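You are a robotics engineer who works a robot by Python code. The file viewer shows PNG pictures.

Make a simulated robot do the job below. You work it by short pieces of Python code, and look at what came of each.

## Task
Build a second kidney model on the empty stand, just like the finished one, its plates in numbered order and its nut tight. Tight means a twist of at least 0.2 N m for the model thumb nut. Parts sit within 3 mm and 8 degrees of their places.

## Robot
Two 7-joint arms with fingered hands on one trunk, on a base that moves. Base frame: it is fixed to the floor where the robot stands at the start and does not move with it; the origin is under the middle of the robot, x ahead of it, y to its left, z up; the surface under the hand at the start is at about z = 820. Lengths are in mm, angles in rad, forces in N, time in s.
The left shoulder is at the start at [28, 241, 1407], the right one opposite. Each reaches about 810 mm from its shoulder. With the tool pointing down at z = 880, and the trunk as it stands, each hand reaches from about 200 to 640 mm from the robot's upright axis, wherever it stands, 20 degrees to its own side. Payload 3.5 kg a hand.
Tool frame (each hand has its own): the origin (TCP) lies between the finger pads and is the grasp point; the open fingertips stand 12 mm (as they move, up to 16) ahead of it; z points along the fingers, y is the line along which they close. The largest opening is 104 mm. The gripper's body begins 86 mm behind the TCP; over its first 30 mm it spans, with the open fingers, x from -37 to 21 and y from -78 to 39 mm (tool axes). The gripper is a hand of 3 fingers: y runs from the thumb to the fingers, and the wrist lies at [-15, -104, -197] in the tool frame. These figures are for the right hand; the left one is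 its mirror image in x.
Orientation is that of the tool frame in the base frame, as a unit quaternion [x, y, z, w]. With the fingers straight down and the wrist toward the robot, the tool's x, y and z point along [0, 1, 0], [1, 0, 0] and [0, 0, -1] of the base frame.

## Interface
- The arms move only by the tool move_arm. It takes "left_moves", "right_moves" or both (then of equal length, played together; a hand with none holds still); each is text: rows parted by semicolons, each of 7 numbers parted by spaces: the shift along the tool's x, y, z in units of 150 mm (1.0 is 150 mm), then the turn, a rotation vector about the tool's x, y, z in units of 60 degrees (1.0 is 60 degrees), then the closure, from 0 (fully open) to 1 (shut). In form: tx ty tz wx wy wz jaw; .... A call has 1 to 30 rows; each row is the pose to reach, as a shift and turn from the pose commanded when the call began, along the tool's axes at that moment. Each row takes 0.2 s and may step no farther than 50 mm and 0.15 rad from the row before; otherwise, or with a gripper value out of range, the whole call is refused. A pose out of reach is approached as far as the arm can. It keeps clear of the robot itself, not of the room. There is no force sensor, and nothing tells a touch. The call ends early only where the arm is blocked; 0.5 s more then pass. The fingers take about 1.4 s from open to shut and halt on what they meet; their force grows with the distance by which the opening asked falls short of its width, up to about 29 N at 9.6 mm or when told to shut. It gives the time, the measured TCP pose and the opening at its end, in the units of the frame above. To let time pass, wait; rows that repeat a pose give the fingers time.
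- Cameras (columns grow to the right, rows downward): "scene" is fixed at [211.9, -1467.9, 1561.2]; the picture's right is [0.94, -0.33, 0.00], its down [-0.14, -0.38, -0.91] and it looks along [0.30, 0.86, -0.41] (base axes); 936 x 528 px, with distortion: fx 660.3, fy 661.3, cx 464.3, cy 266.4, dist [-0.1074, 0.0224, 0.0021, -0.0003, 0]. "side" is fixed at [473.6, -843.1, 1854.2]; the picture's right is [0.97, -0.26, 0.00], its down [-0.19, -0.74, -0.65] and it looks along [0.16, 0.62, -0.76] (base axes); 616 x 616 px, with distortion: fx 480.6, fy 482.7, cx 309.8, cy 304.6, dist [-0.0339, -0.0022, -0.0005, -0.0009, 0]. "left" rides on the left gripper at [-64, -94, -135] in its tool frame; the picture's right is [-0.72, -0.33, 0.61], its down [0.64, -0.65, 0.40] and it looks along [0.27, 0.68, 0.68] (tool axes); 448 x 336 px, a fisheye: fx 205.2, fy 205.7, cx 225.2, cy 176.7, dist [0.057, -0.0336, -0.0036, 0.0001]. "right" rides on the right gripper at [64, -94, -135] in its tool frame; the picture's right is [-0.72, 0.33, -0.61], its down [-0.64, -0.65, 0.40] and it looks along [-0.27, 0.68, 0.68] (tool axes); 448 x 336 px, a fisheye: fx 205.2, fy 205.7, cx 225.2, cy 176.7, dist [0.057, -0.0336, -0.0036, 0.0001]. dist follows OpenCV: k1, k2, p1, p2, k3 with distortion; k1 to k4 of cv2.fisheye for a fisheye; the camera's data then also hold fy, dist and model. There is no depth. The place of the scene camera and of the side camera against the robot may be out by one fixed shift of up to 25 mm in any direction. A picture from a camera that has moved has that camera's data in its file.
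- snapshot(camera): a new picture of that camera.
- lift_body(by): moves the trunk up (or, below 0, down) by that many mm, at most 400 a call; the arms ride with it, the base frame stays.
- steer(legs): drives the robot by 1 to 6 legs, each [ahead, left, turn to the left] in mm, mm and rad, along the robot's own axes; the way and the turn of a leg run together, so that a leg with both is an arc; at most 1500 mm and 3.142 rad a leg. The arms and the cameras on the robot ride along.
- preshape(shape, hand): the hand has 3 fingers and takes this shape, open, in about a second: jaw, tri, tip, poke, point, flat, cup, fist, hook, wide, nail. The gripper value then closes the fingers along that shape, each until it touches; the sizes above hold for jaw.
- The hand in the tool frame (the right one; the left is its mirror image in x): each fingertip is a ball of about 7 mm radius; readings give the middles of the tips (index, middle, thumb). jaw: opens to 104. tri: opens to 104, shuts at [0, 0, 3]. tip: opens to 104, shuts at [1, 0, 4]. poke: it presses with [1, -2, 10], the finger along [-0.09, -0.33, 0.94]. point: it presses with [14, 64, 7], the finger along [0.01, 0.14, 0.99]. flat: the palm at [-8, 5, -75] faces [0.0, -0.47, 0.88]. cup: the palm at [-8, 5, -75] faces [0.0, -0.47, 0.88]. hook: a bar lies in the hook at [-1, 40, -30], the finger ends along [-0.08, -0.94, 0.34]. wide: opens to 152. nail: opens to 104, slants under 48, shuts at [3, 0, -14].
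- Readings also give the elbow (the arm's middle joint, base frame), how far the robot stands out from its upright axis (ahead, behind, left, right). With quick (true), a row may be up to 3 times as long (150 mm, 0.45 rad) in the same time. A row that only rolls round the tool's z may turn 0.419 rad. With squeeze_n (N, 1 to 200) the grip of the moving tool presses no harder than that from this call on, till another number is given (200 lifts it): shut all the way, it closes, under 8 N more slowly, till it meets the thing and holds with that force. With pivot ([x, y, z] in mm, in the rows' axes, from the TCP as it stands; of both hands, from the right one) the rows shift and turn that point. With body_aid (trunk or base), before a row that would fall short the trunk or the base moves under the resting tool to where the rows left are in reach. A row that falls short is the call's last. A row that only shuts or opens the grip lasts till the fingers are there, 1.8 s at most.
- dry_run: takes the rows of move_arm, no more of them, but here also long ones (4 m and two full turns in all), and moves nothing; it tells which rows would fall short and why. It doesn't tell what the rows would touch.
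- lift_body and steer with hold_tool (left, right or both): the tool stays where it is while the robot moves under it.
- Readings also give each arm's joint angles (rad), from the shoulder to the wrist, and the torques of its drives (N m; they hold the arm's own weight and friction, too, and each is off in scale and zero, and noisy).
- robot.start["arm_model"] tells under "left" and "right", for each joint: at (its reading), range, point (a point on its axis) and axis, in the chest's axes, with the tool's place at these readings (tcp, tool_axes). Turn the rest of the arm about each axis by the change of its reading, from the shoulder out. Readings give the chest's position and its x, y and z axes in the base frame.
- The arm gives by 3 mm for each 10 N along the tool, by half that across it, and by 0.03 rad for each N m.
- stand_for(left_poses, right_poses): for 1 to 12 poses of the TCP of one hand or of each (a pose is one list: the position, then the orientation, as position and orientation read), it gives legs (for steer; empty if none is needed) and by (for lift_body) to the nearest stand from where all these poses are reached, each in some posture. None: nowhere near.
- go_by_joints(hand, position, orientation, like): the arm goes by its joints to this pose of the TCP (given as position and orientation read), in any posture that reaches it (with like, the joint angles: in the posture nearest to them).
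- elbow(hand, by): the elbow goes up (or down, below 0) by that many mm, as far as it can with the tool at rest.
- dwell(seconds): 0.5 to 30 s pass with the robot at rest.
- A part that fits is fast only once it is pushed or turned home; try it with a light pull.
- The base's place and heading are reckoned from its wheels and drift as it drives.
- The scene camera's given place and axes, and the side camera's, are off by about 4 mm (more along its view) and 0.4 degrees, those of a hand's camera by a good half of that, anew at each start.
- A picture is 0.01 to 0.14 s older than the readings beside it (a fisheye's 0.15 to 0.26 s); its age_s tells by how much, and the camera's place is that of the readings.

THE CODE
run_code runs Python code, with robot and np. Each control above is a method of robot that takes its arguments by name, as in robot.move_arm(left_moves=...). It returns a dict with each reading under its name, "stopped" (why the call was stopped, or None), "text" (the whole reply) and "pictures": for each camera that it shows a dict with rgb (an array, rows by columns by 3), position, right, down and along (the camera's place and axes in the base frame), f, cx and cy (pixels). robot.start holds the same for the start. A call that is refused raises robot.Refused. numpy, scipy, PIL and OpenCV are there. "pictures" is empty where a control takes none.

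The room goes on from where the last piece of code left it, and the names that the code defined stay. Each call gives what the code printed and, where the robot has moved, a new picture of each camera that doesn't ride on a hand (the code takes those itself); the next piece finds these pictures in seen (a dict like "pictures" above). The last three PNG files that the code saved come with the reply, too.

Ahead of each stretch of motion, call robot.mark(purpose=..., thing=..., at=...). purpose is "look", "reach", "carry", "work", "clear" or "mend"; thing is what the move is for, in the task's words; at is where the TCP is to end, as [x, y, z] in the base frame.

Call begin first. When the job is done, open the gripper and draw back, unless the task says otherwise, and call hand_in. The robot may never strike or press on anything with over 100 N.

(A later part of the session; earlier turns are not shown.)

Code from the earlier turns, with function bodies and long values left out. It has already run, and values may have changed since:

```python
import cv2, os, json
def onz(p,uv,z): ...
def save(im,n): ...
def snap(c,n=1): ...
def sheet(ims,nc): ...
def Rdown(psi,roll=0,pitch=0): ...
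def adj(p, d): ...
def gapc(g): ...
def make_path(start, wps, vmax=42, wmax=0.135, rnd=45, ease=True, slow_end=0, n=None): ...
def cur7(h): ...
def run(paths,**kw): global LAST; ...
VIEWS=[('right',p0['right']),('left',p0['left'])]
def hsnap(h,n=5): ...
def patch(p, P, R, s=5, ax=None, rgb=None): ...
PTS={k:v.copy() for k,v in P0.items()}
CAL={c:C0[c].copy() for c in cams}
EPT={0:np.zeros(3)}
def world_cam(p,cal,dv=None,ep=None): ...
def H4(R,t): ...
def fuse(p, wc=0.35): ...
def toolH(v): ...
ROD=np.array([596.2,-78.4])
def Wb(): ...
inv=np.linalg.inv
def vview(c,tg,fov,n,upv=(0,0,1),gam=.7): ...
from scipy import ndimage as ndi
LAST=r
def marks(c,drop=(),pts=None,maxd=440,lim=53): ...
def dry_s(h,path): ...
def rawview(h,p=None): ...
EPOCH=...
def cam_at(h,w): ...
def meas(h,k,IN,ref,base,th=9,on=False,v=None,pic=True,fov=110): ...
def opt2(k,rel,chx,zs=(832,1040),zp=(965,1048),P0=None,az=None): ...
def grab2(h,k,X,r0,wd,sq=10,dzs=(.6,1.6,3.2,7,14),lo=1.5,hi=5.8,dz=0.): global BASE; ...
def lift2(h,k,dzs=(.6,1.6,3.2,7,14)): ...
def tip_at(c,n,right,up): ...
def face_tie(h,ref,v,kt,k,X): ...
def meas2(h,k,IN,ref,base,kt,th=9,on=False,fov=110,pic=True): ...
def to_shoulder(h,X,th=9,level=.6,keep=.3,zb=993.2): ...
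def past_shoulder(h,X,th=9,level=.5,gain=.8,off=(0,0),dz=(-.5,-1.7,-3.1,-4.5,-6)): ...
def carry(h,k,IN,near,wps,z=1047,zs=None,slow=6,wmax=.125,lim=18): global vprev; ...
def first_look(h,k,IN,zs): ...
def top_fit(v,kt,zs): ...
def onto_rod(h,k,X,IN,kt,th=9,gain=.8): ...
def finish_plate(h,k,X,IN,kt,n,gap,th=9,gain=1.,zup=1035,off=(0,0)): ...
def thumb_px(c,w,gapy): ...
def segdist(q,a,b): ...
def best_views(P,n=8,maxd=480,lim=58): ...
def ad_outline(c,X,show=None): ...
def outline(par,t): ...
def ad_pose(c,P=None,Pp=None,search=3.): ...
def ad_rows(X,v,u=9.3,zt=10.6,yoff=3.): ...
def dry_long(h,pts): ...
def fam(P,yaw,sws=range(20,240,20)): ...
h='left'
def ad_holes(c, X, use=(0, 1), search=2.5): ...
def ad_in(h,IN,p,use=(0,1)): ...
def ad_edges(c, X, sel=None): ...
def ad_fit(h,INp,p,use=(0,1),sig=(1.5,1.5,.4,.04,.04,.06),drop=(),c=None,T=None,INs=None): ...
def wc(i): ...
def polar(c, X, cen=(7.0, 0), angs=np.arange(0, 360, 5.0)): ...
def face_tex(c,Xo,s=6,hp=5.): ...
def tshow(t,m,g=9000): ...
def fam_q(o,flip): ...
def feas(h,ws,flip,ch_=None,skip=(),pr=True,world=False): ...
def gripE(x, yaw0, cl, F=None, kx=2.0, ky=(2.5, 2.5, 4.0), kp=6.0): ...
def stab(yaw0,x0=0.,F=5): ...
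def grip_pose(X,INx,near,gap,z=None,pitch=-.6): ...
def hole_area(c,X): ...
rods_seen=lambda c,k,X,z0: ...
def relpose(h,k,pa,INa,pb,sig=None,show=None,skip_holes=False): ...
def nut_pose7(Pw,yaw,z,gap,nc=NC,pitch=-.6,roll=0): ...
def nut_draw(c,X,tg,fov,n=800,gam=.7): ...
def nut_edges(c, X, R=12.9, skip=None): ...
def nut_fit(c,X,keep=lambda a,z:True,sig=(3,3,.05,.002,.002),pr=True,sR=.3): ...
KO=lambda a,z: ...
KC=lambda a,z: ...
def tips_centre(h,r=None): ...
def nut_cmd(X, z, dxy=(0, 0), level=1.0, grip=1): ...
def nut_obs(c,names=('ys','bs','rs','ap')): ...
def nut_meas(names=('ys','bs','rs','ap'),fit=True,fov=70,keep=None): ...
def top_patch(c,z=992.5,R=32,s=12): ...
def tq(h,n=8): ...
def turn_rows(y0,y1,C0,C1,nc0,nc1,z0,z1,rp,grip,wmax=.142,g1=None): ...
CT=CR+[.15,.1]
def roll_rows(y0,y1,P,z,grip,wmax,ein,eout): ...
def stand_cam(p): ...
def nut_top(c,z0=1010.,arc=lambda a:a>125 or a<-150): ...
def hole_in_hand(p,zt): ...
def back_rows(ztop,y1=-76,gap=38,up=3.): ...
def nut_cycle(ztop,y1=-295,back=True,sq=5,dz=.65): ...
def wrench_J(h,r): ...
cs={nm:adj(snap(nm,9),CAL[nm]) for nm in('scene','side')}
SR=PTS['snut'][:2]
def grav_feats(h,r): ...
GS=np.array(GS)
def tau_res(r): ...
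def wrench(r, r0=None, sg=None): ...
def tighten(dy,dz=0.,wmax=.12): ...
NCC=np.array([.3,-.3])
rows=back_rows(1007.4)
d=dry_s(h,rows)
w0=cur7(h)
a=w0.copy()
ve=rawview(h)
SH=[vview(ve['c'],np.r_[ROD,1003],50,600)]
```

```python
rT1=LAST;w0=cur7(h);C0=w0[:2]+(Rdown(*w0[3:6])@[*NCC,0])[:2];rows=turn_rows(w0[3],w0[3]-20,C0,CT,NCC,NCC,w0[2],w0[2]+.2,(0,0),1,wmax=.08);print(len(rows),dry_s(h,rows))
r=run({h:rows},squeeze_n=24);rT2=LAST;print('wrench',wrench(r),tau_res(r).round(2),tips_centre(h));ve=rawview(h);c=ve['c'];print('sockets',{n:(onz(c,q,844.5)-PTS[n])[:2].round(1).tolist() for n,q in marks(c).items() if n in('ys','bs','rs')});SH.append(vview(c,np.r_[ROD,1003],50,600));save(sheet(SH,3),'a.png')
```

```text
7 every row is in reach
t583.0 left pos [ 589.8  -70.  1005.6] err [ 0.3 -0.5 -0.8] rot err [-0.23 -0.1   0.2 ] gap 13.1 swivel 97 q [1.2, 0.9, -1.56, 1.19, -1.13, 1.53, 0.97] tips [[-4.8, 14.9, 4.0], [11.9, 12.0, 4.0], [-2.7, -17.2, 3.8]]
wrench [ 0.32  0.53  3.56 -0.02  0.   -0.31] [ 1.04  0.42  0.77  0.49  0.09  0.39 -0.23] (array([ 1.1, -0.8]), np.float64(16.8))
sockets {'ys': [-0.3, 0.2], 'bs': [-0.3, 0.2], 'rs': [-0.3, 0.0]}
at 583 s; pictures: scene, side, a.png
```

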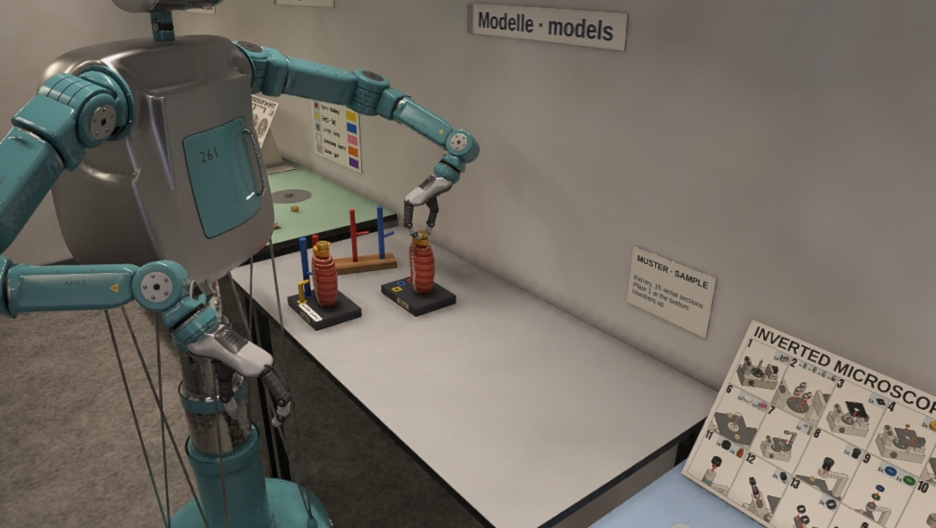

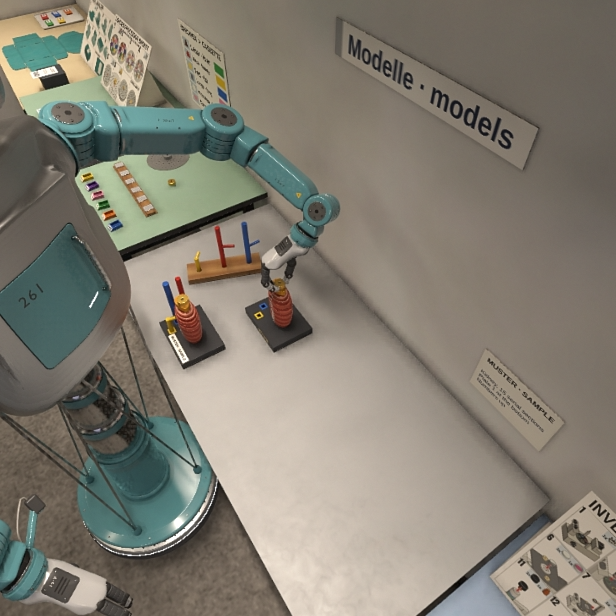

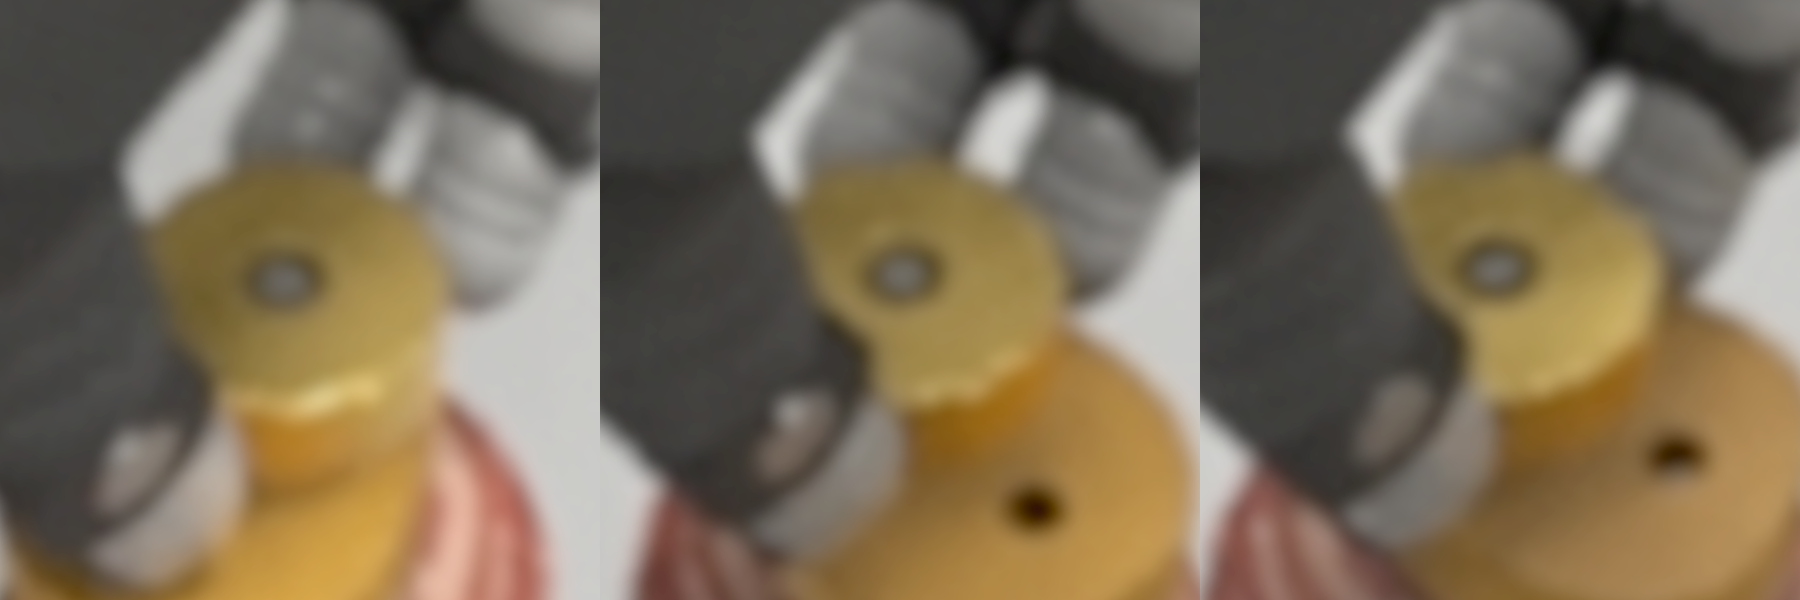

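```python
def nut_top_view(p,zt=1006.6,s=16):
    c=world_cam(p,CAL[h],None,EPT[EPOCH]);X=nut_fit(c,H4(np.eye(3),[*ROD,zt]),lambda a,z:(a>112 or a<-165) and z==-.5,sR=.02,sig=(1,1,.01,.001,.001),pr=False);T=Wb()@p['tool'];ax=np.array([T[:3,0]*[-1,-1,0],T[:3,1]*[1,1,0]]);ax/=np.linalg.norm(ax,axis=1)[:,None]
    im,U,V,_=patch(c,X[:3,3],18,s,ax);g=im.sum(2);g=np.clip(128+(ndi.gaussian_filter(g,3)-ndi.gaussian_filter(g,22))*3,0,255);out=[np.clip(im*1.3,0,255).astype(np.uint8)[::-1].copy(),np.repeat(g[::-1,:,None],3,2).astype(np.uint8)]
    for o in out:
        for a in range(0,360,30): cv2.line(o,(int(18*s+14.5*s*np.cos(np.radians(a))),int(18*s-14.5*s*np.sin(np.radians(a)))),(int(18*s+17*s*np.cos(np.radians(a))),int(18*s-17*s*np.sin(np.radians(a)))),(0,255,0),1)
    return np.vstack(out)
ps=[VIEWS[i][1] for i in(-3,-2)]+[fuse(hsnap(h,15))];save(sheet([nut_top_view(p_) for p_ in ps],3),'a.png')
for r_ in(rT1,rT2):
    for sm in(.03,.06,.15):
        A=np.vstack([wrench_J('left',r_)/GS[:,None],np.diag(1/np.array([8,8,6,sm,sm,5]))]);print(sm,np.linalg.lstsq(A,np.r_[tau_res(r_)/GS,np.zeros(6)],rcond=None)[0].round(2),np.sqrt(np.linalg.inv(A.T@A)[5,5]).round(2))
```

```text
0.03 [-1.03  1.96  1.4   0.    0.   -0.32] 0.07
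0.06 [-1.01  1.92  1.41  0.02  0.   -0.33] 0.07
0.15 [-0.9   1.77  1.43  0.07  0.02 -0.36] 0.09
0.03 [ 0.33  0.49  3.57 -0.01  0.   -0.31] 0.07
0.06 [ 0.32  0.53  3.56 -0.02  0.   -0.31] 0.07
0.15 [ 0.29  0.69  3.52 -0.08  0.   -0.28] 0.09
at 583 s; pictures: a.png
```

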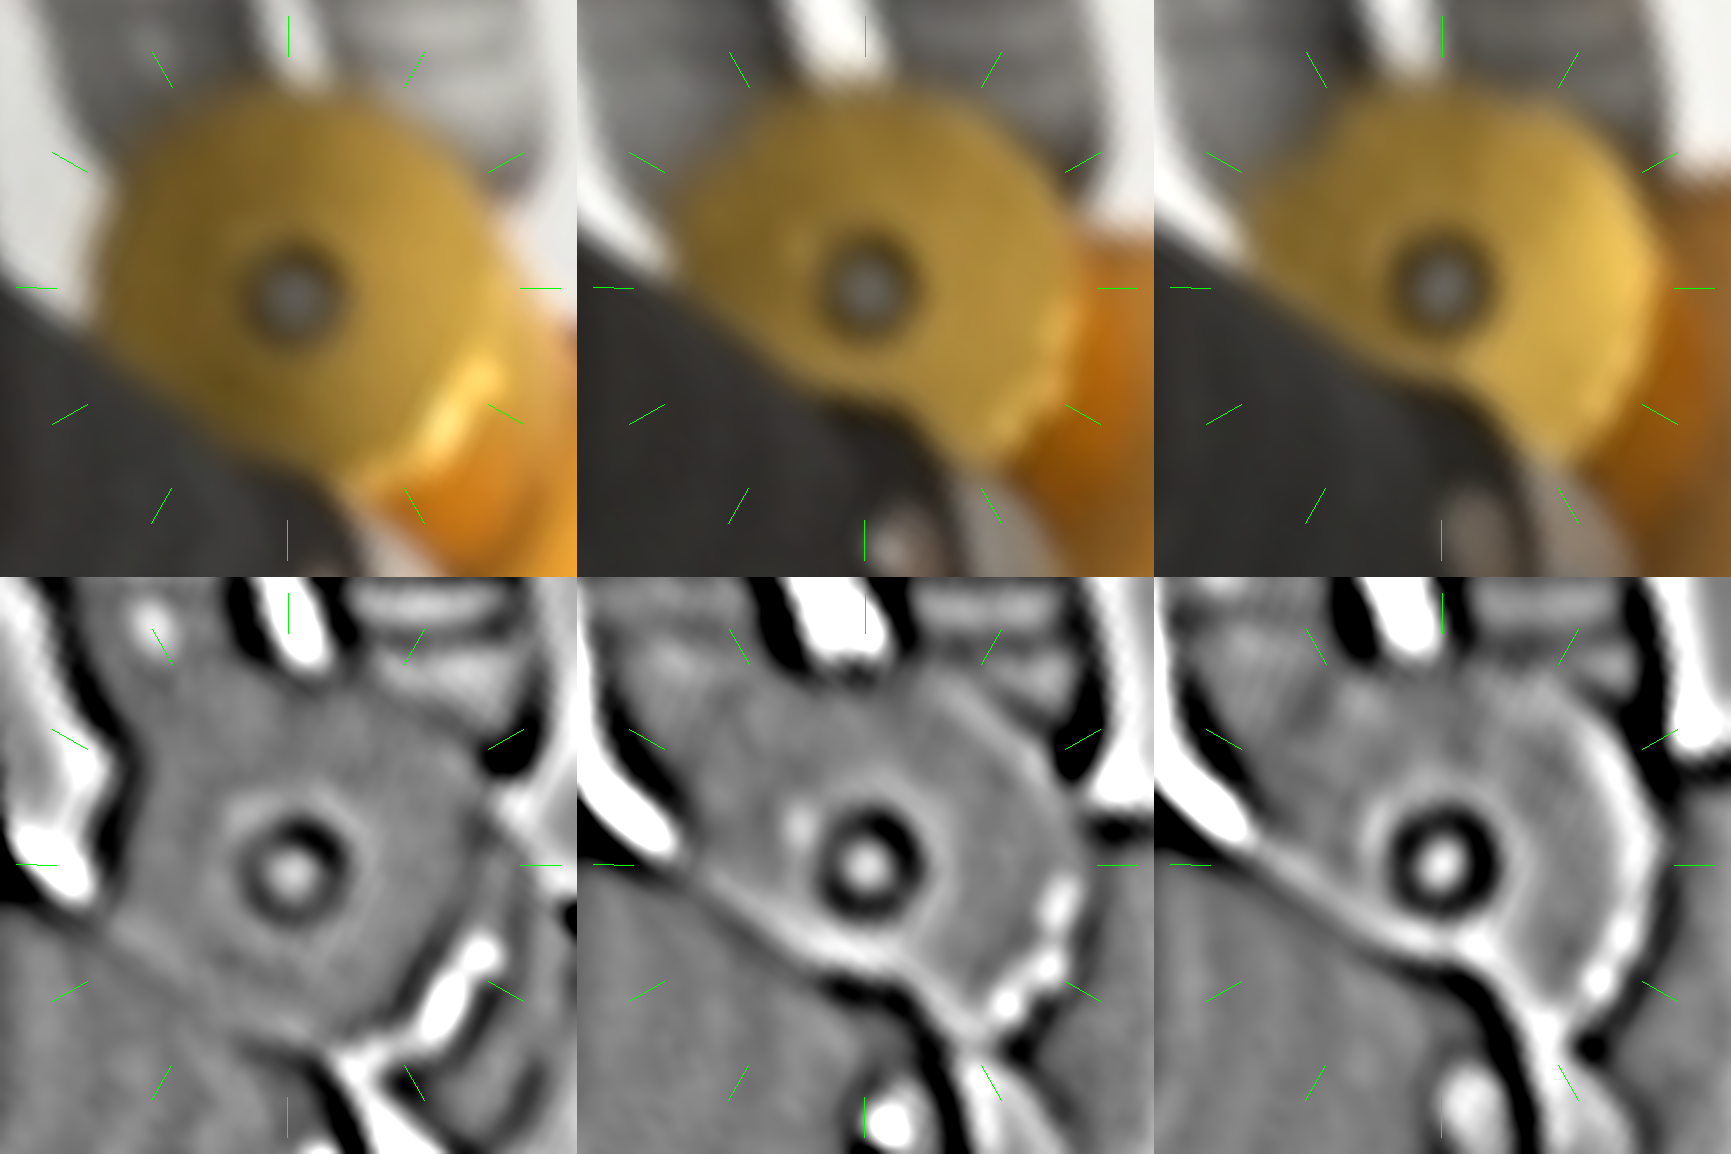

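```python
w0=cur7(h);C0=w0[:2]+(Rdown(*w0[3:6])@[*NCC,0])[:2];rows=turn_rows(w0[3],w0[3]-25,C0,CT,NCC,NCC,w0[2],w0[2]-.3,(0,0),1,wmax=.08);print(len(rows),dry_s(h,rows))
r=run({h:rows},squeeze_n=28);rT3=LAST;print('wrench',wrench(r),tau_res(r).round(2),tips_centre(h));p3=fuse(hsnap(h,15));c=world_cam(p3,CAL[h],None,EPT[EPOCH]);print('sockets',{n:(onz(c,q,844.5)-PTS[n])[:2].round(1).tolist() for n,q in marks(c).items() if n in('ys','bs','rs')})
save(sheet([nut_top_view(p_) for p_ in (ps[2],p3)]+[vview(c,np.r_[ROD,1003],50,576)],3),'a.png')
```

```text
8 every row is in reach
t584.9 left pos [ 592.4  -64.4 1005.8] err [ 2.8  5.  -0.3] rot err [0.25 0.05 0.6 ] gap 11.8 swivel 97 q [1.24, 0.79, -1.62, 1.15, -1.27, 1.7, 0.67] tips [[-8.1, 6.9, 1.7], [10.0, 17.2, 5.3], [2.5, -16.0, 1.4]]
wrench [-5.75 -8.34  1.39 -0.09  0.02 -0.22] [ 0.54 -3.72  1.79  3.8   2.41 -0.93 -0.57] (array([7.6, 0.3]), np.float64(17.1))
sockets {'ys': [1.2, -1.1], 'bs': [2.4, -1.9], 'rs': [2.9, -3.4]}
at 585 s; pictures: scene, side, a.png
```

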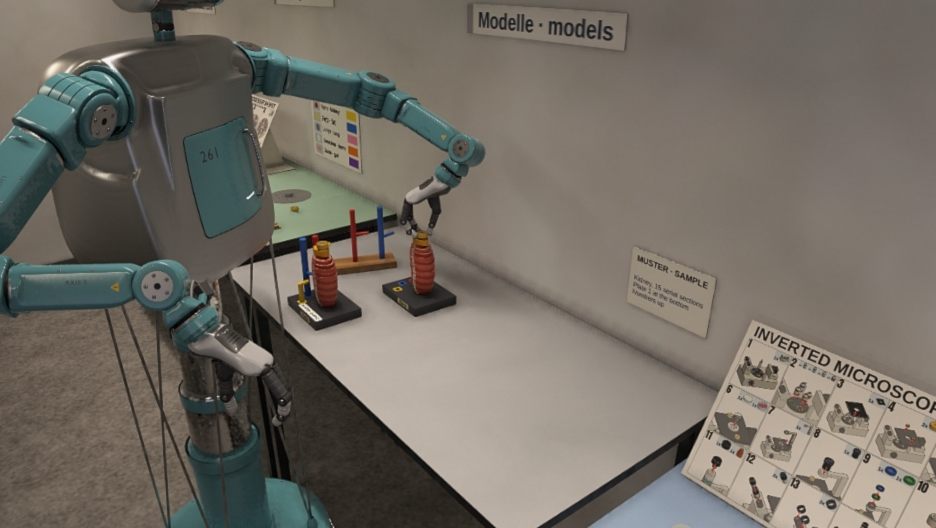

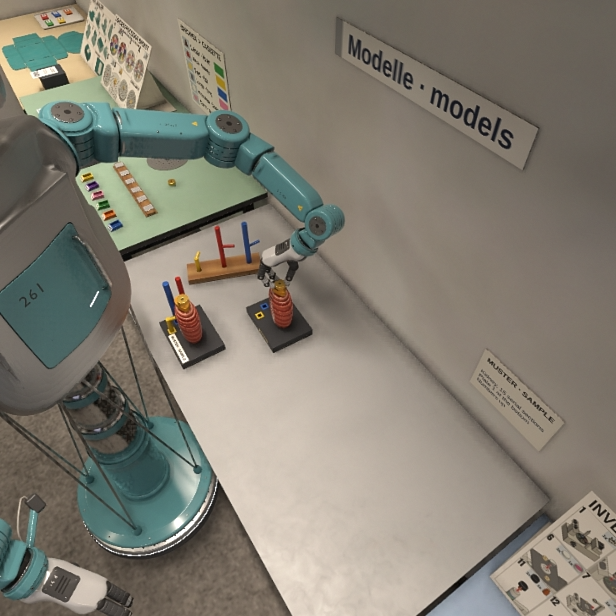

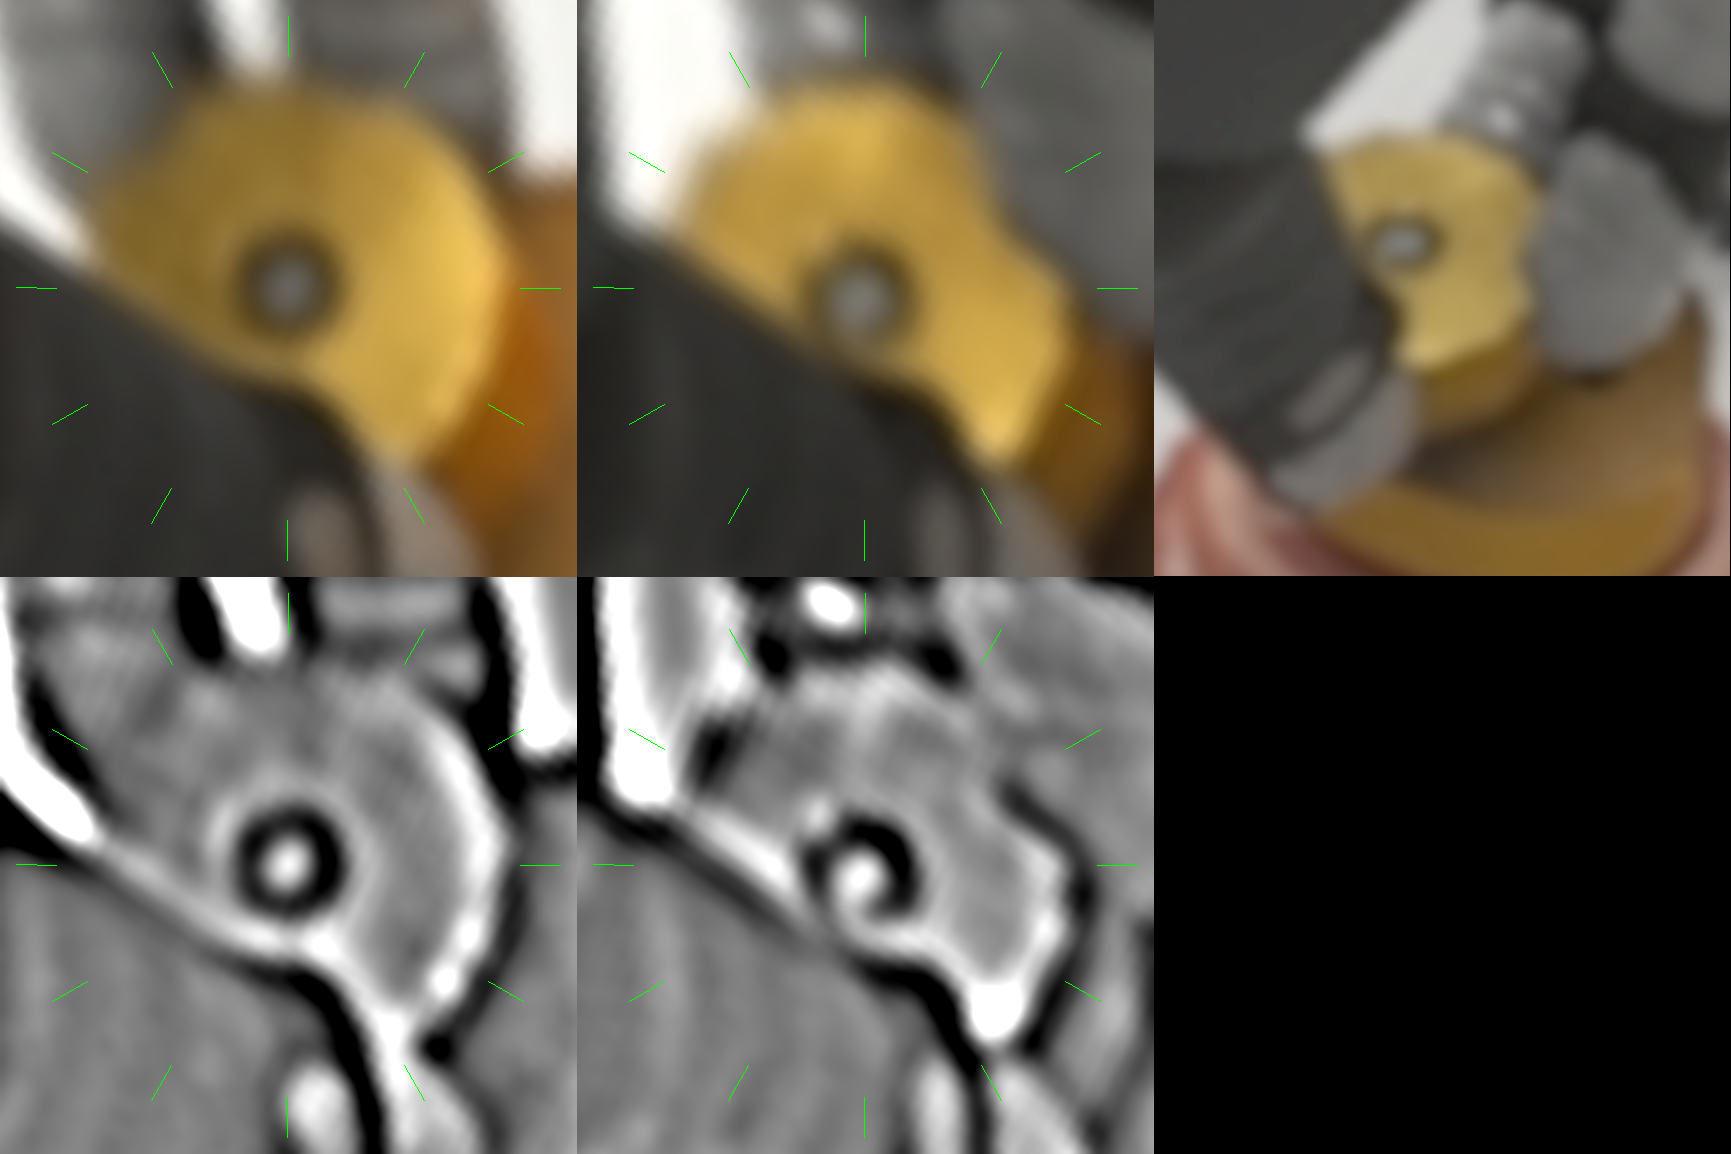

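```python
w=cur7(h);w[6]=gapc(44);up_=w.copy();up_[2]=1036;robot.mark(purpose='clear',thing='thumb nut',at=[float(x) for x in up_[:3]])
r=run({h:np.array([w,w])});rT4=LAST;print('wrench now',wrench(r),'released',wrench(rT3,rT4));p4=fuse(hsnap(h,9));c=world_cam(p4,CAL[h],None,EPT[EPOCH]);print('sockets',{n:(onz(c,q,844.5)-PTS[n])[:2].round(1).tolist() for n,q in marks(c).items() if n in('ys','bs','rs')})
save(sheet([vview(c,np.r_[ROD,1000],60,700),cv2.resize(p4['rgb'],None,fx=2.5,fy=2.5,interpolation=cv2.INTER_CUBIC)],2)[:,:2000],'a.png')
cs2={nm:adj(snap(nm,9),CAL[nm]) for nm in('scene','side')};Pm=np.array([590,-60,844.5])
save(sheet([np.clip(patch(cc['side'],Pm,120,3.5)[0][::-1],0,255).astype(np.uint8) for cc in(cs,cs2)],2),'b.png')
```

```text
t587.0 left pos [ 588.8  -69.7 1005.9] err [-0.8 -0.3 -0.2] rot err [0.   0.   0.19] gap 44.2 swivel 97 q [1.24, 0.79, -1.62, 1.15, -1.27, 1.7, 0.67] tips [[-5.8, 29.3, 3.3], [10.7, 29.8, 3.9], [-0.6, -29.5, 3.0]]
wrench now [ 0.08 -0.26 -0.19  0.01  0.   -0.04] released [-5.83 -8.08  1.58 -0.1   0.02 -0.18]
sockets {'ys': [2.3, 0.2], 'bs': [2.9, -0.6], 'rs': [3.1, -1.5]}
at 587 s; pictures: scene, side, a.png, b.png
```

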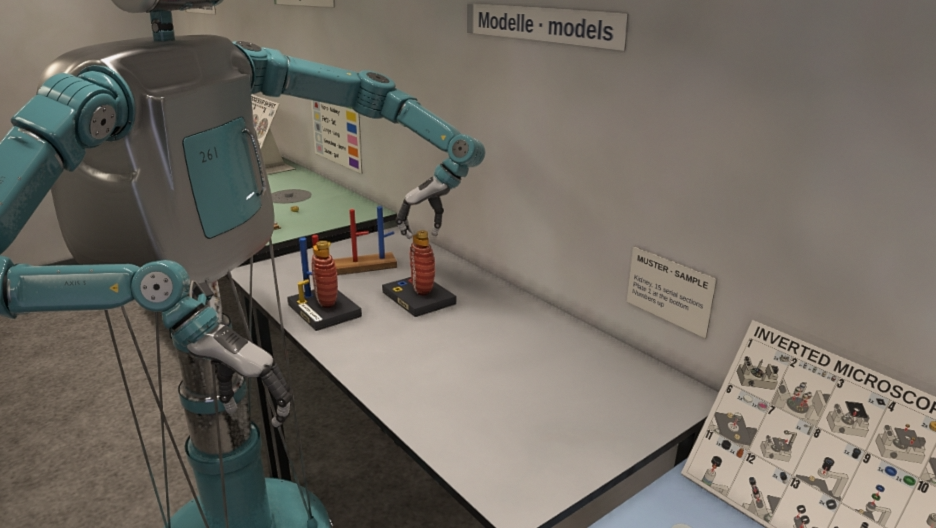

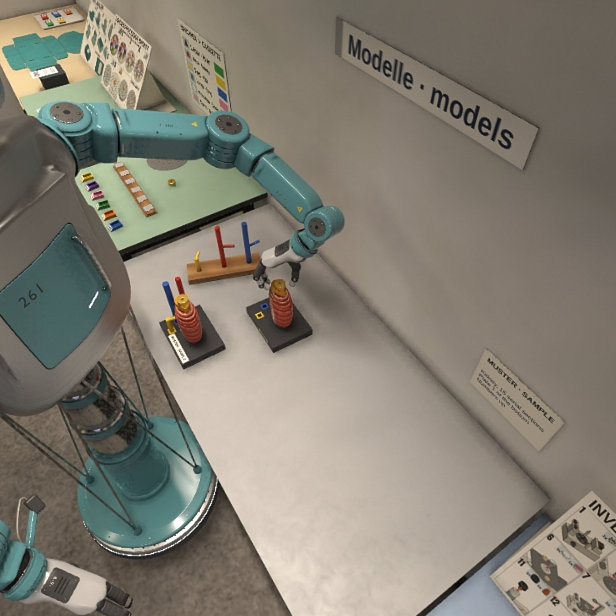

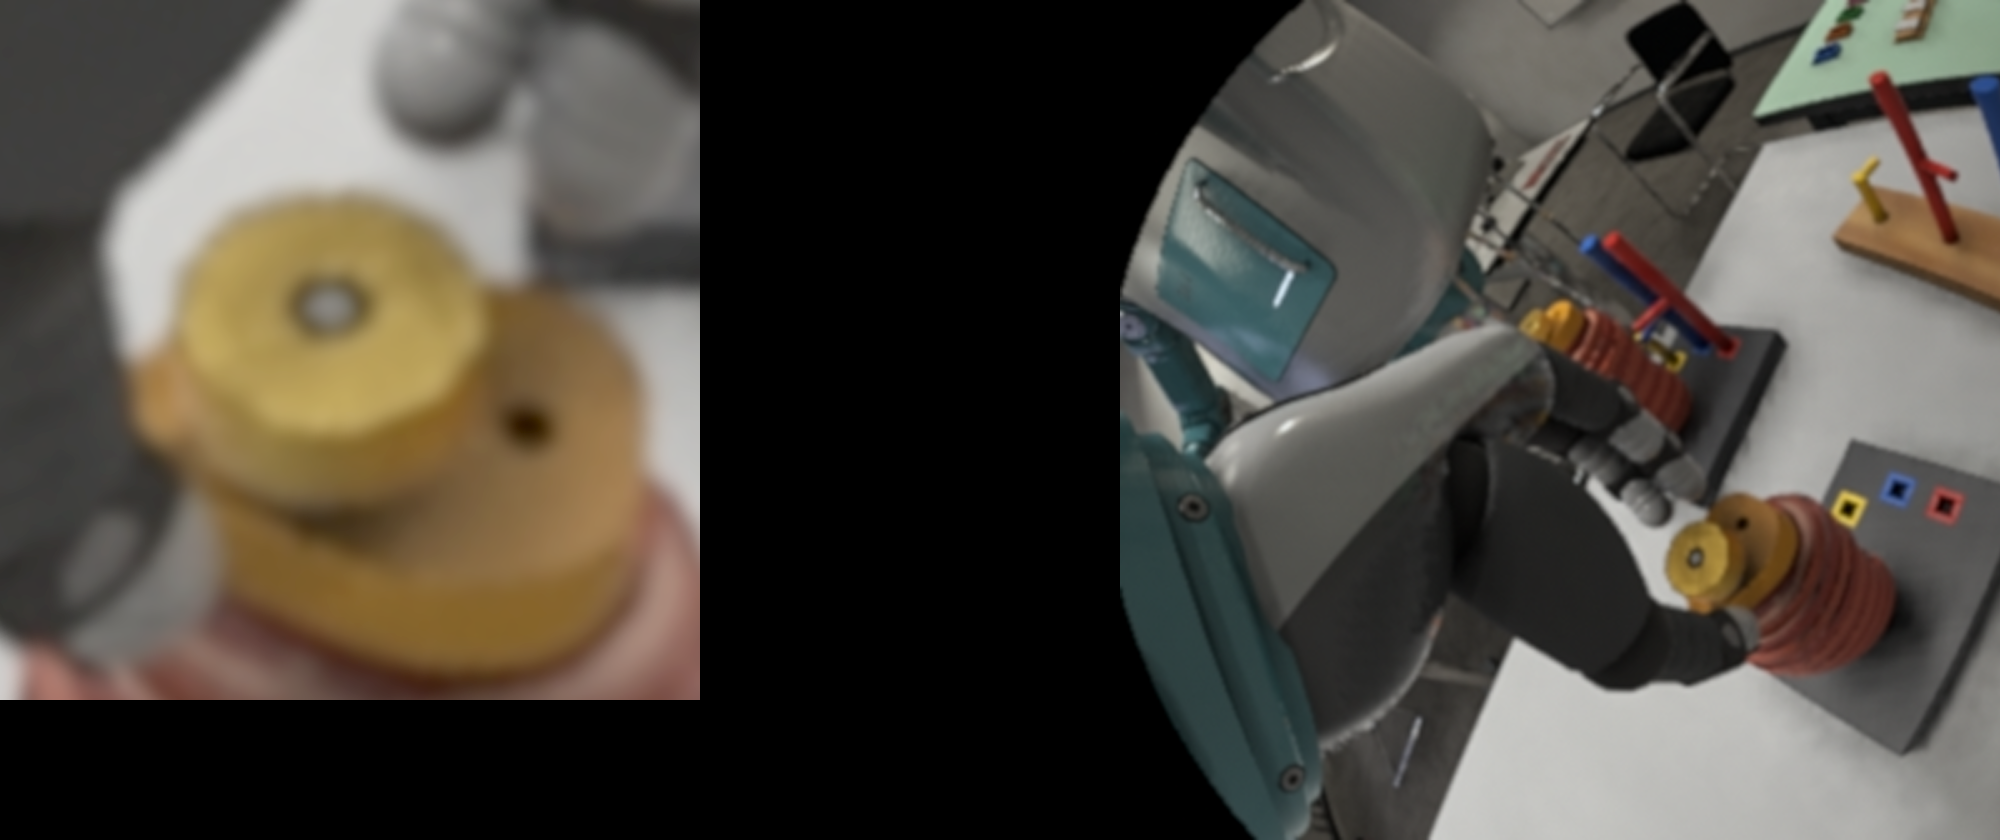

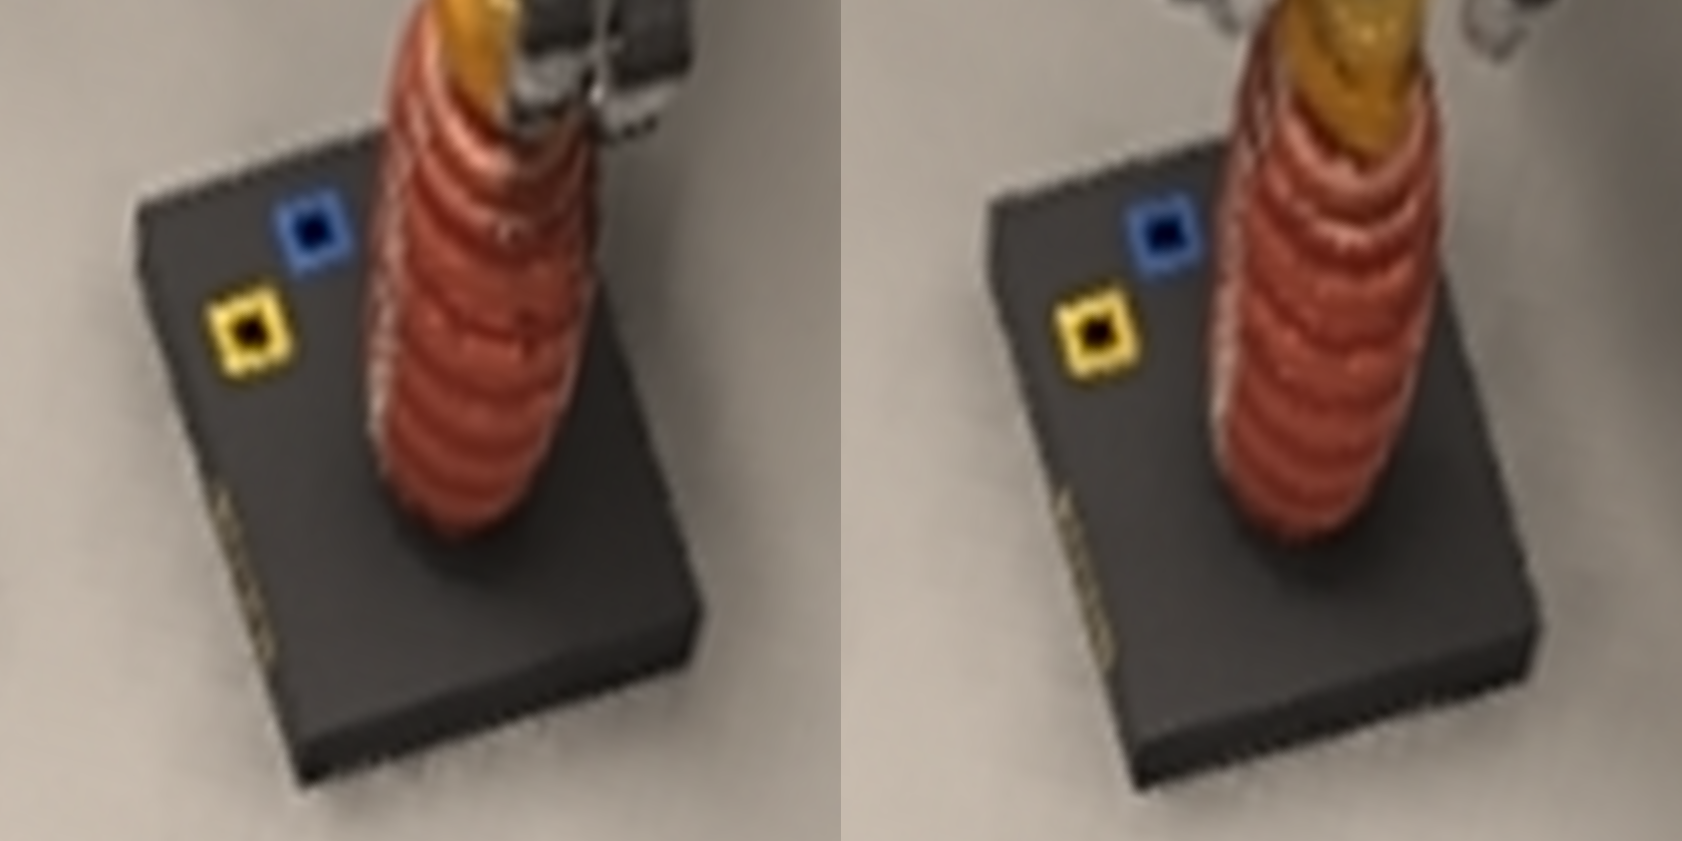

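```python
T=Wb()@p4['tool'];Xf=nut_fit(c,H4(np.eye(3),[*(ROD+[2,-1]),1006.6]),lambda a,z:(a>112 or a<-95) and z==-.5,sR=.1,sig=(3,3,.01,.001,.001));print('in hand',(inv(T)@Xf)[:3,3])
def tip_spot(c,P):
    im,U,V,Xp=patch(c,P,5,8);g=ndi.gaussian_filter(im[...,2],3);w=np.clip(g-(g.max()+np.median(g))/2,0,None)*(np.hypot(U,V)<4);return np.r_[P[:2]+[(w*U).sum()/w.sum(),(w*V).sum()/w.sum()],P[2]]
Ps=tip_spot(c,Xf[:3,3]);print(Ps,inv(T)@np.r_[Ps,1],cur7(h))
save(sheet([nut_draw(c,Xf,Xf[:3,3],60)],1),'a.png')
```

```text
nut [ 598.78  -80.28 1006.6 ] R 12.86 tilt [-0.  0.] rms 0.14 15
in hand [ 1.007 -1.98  -0.317]
[ 598.747  -80.435 1006.6  ] [ 1.163 -1.986 -0.317  1.   ] [ 589.626  -69.38  1006.1   -194.       0.       0.       0.577]
at 587 s; pictures: a.png
```

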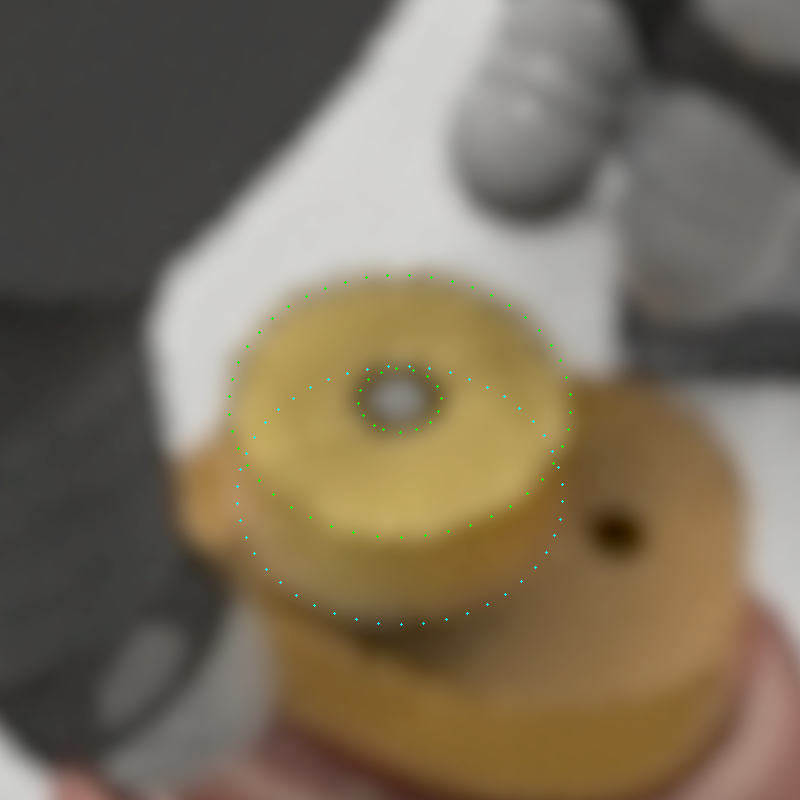

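```python
w=cur7(h);w[:2]+=(Rdown(*w[3:6])@[1.8,-1.6,0])[:2];w[2]-=1.0;a=w.copy();a[6]=1;robot.mark(purpose='work',thing='thumb nut',at=[float(x) for x in w[:3]])
w[6]=gapc(33);r=run({h:np.array([w,w,a])},squeeze_n=25);rU0=LAST;print('wrench',wrench(r),tips_centre(h));pU0=fuse(hsnap(h,9));c=world_cam(pU0,CAL[h],None,EPT[EPOCH]);T=Wb()@pU0['tool'];Ps=tip_spot(c,Ps);nci=(inv(T)@np.r_[Ps,1])[:2];print('in hand',nci)
if -2.5<nci[0]<1.2 and np.hypot(*wrench(r)[:2])<5:
    w0=cur7(h);C0=w0[:2]+(Rdown(*w0[3:6])@[*nci,0])[:2];rows=turn_rows(w0[3],w0[3]-22,C0,C0,nci,nci,w0[2],w0[2],(0,0),1,wmax=.08);d=dry_s(h,rows);print(d)
    if d.startswith('every'):
        r=run({h:rows});rU1=LAST;print('wrench',wrench(r),tau_res(r).round(2),tips_centre(h));pU1=fuse(hsnap(h,9));c=world_cam(pU1,CAL[h],None,EPT[EPOCH]);print('sockets',{n:(onz(c,q,844.5)-PTS[n])[:2].round(1).tolist() for n,q in marks(c).items() if n in('ys','bs','rs')})
        ROD_=ROD;ROD=Ps[:2];save(sheet([nut_top_view(p_) for p_ in (pU0,pU1)]+[vview(c,np.r_[ROD,1003],50,576)],3),'a.png');ROD=ROD_
```

```text
t588.6 left pos [ 589.3  -72.  1006.3] err [-1.4 -0.5  1.2] rot err [0.02 0.16 0.19] gap 19.3 swivel 97 q [1.24, 0.78, -1.62, 1.13, -1.27, 1.7, 0.66] tips [[-5.8, 16.6, 4.1], [11.7, 14.5, 4.2], [0.6, -19.2, 2.8]]
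wrench [ 1.21 -1.01 -1.1   0.    0.   -0.04] (array([ 1. , -0.7]), np.float64(18.5))
in hand [ 0.001 -1.043]
every row is in reach
t590.3 left pos [ 589.7  -74.  1006.2] err [-1.2 -2.8  1.1] rot err [-0.1   0.2   0.36] gap 15.6 swivel 98 q [1.28, 0.73, -1.68, 1.19, -1.41, 1.77, 0.43] tips [[-5.8, 16.6, 4.1], [10.9, 11.0, 2.5], [-4.1, -17.3, 2.9]]
wrench [ 5.15  3.5  -1.28  0.04 -0.01 -0.36] [ 0.39  1.49 -0.88 -1.9  -1.66  0.3  -0.07] (array([-2.1, -0.2]), np.float64(17.2))
sockets {'bs': [3.6, 0.4], 'rs': [4.3, -0.9]}
at 590 s; pictures: scene, side, a.png
```

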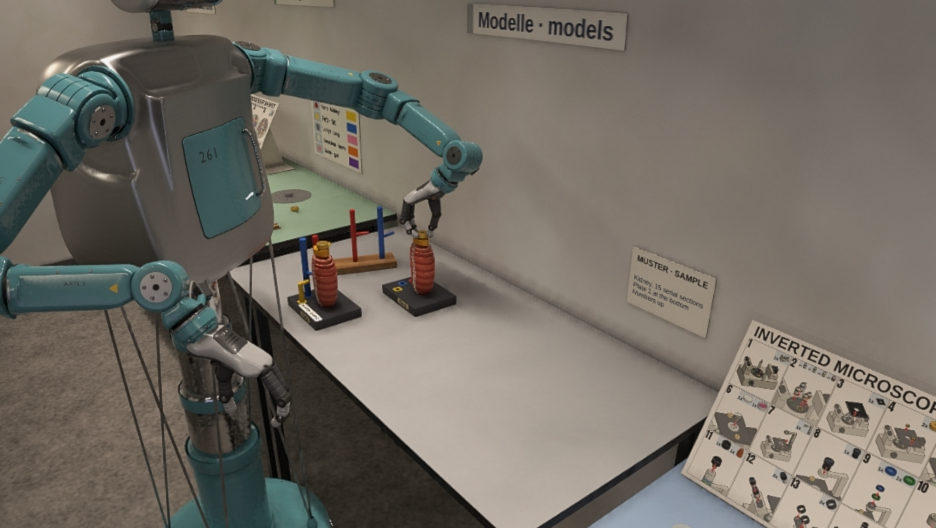

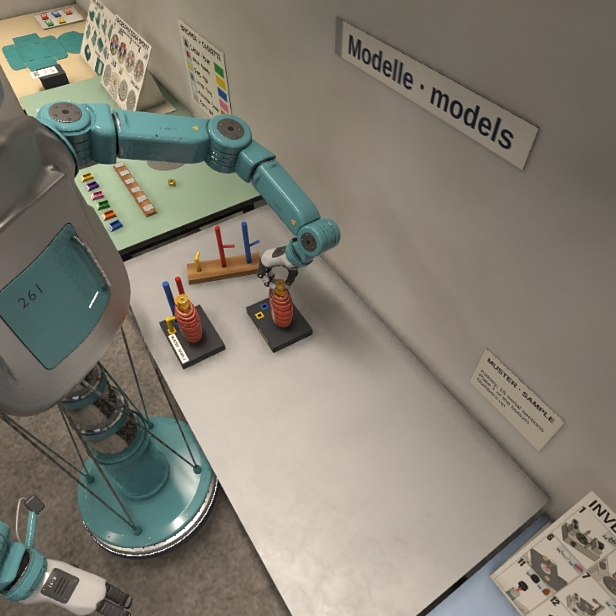

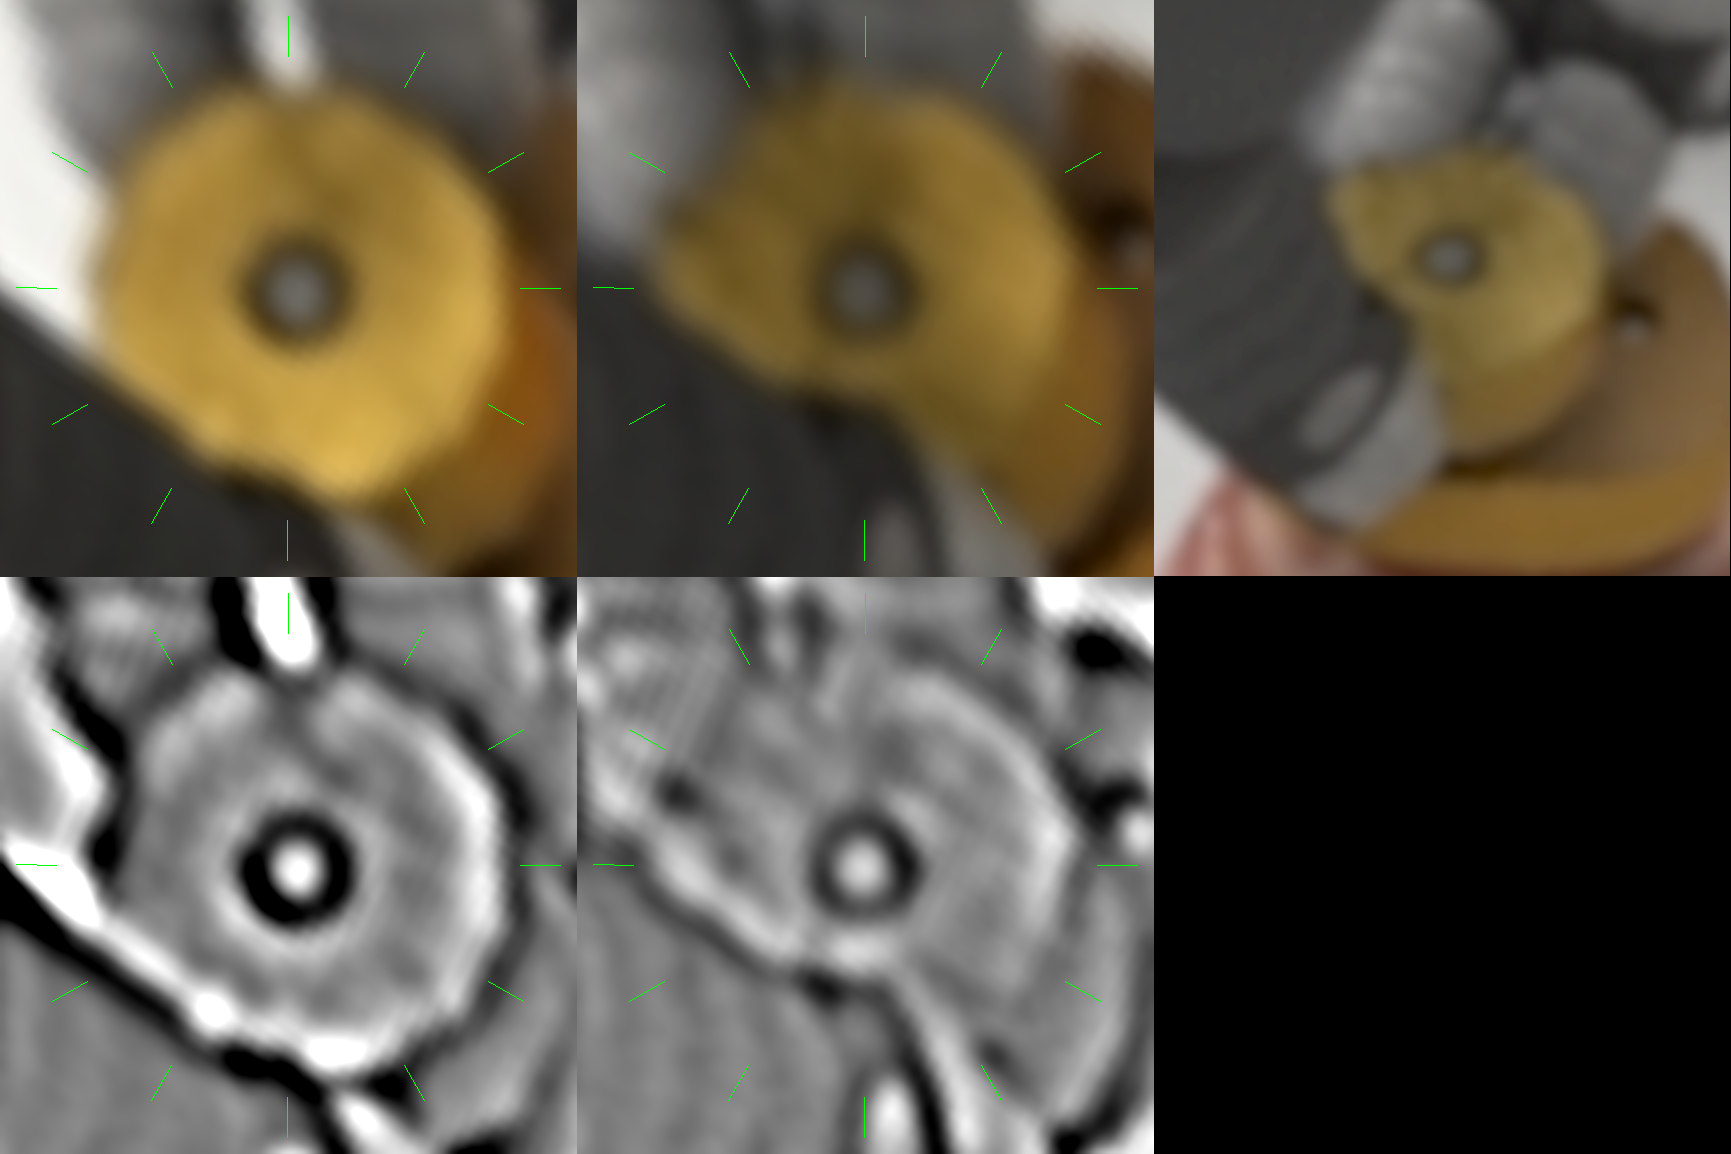

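```python
w=cur7(h);w[6]=gapc(46);up_=w.copy();up_[2]=1040;robot.mark(purpose='clear',thing='thumb nut',at=[float(x) for x in up_[:3]])
r=run({h:np.array([w,w])});rU2=LAST;print('wrench now',wrench(r),'released',wrench(rU1,rU2));vNutEnd=rawview(h)
r=run({h:make_path(w,[up_],slow_end=3)});vUp=rawview(h);c=vUp['c'];print('sockets',{n:(onz(c,q,844.5)-PTS[n])[:2].round(1).tolist() for n,q in marks(c).items() if n in('ys','bs','rs')})
save(cv2.resize(vUp['p']['rgb'],None,fx=3,fy=3,interpolation=cv2.INTER_CUBIC),'a.png')
```

```text
t591.9 left pos [ 591.8  -72.1 1004.8] err [ 0.9 -0.9 -0.3] rot err [ 0.    0.   -0.25] gap 45.9 swivel 98 q [1.28, 0.73, -1.68, 1.19, -1.41, 1.77, 0.42] tips [[-5.8, 30.1, 4.2], [10.7, 29.4, 3.5], [-0.3, -30.5, 3.1]]
wrench now [-0.07 -0.23  0.48  0.01 -0.    0.01] released [ 5.21  3.73 -1.76  0.03 -0.01 -0.37]
t593.0 left pos [ 592.2  -71.5 1040.8] err [ 1.3 -0.3  0.8] rot err [ 0.    0.   -0.25] gap 46.0 swivel 96 q [1.34, 0.77, -1.66, 1.27, -1.39, 1.84, 0.47] tips [[-5.8, 30.1, 4.2], [10.7, 29.4, 3.5], [-0.3, -30.5, 3.1]]
sockets {'bs': [2.2, -1.0], 'rs': [2.5, -2.3]}
at 593 s; pictures: scene, side, a.png
```

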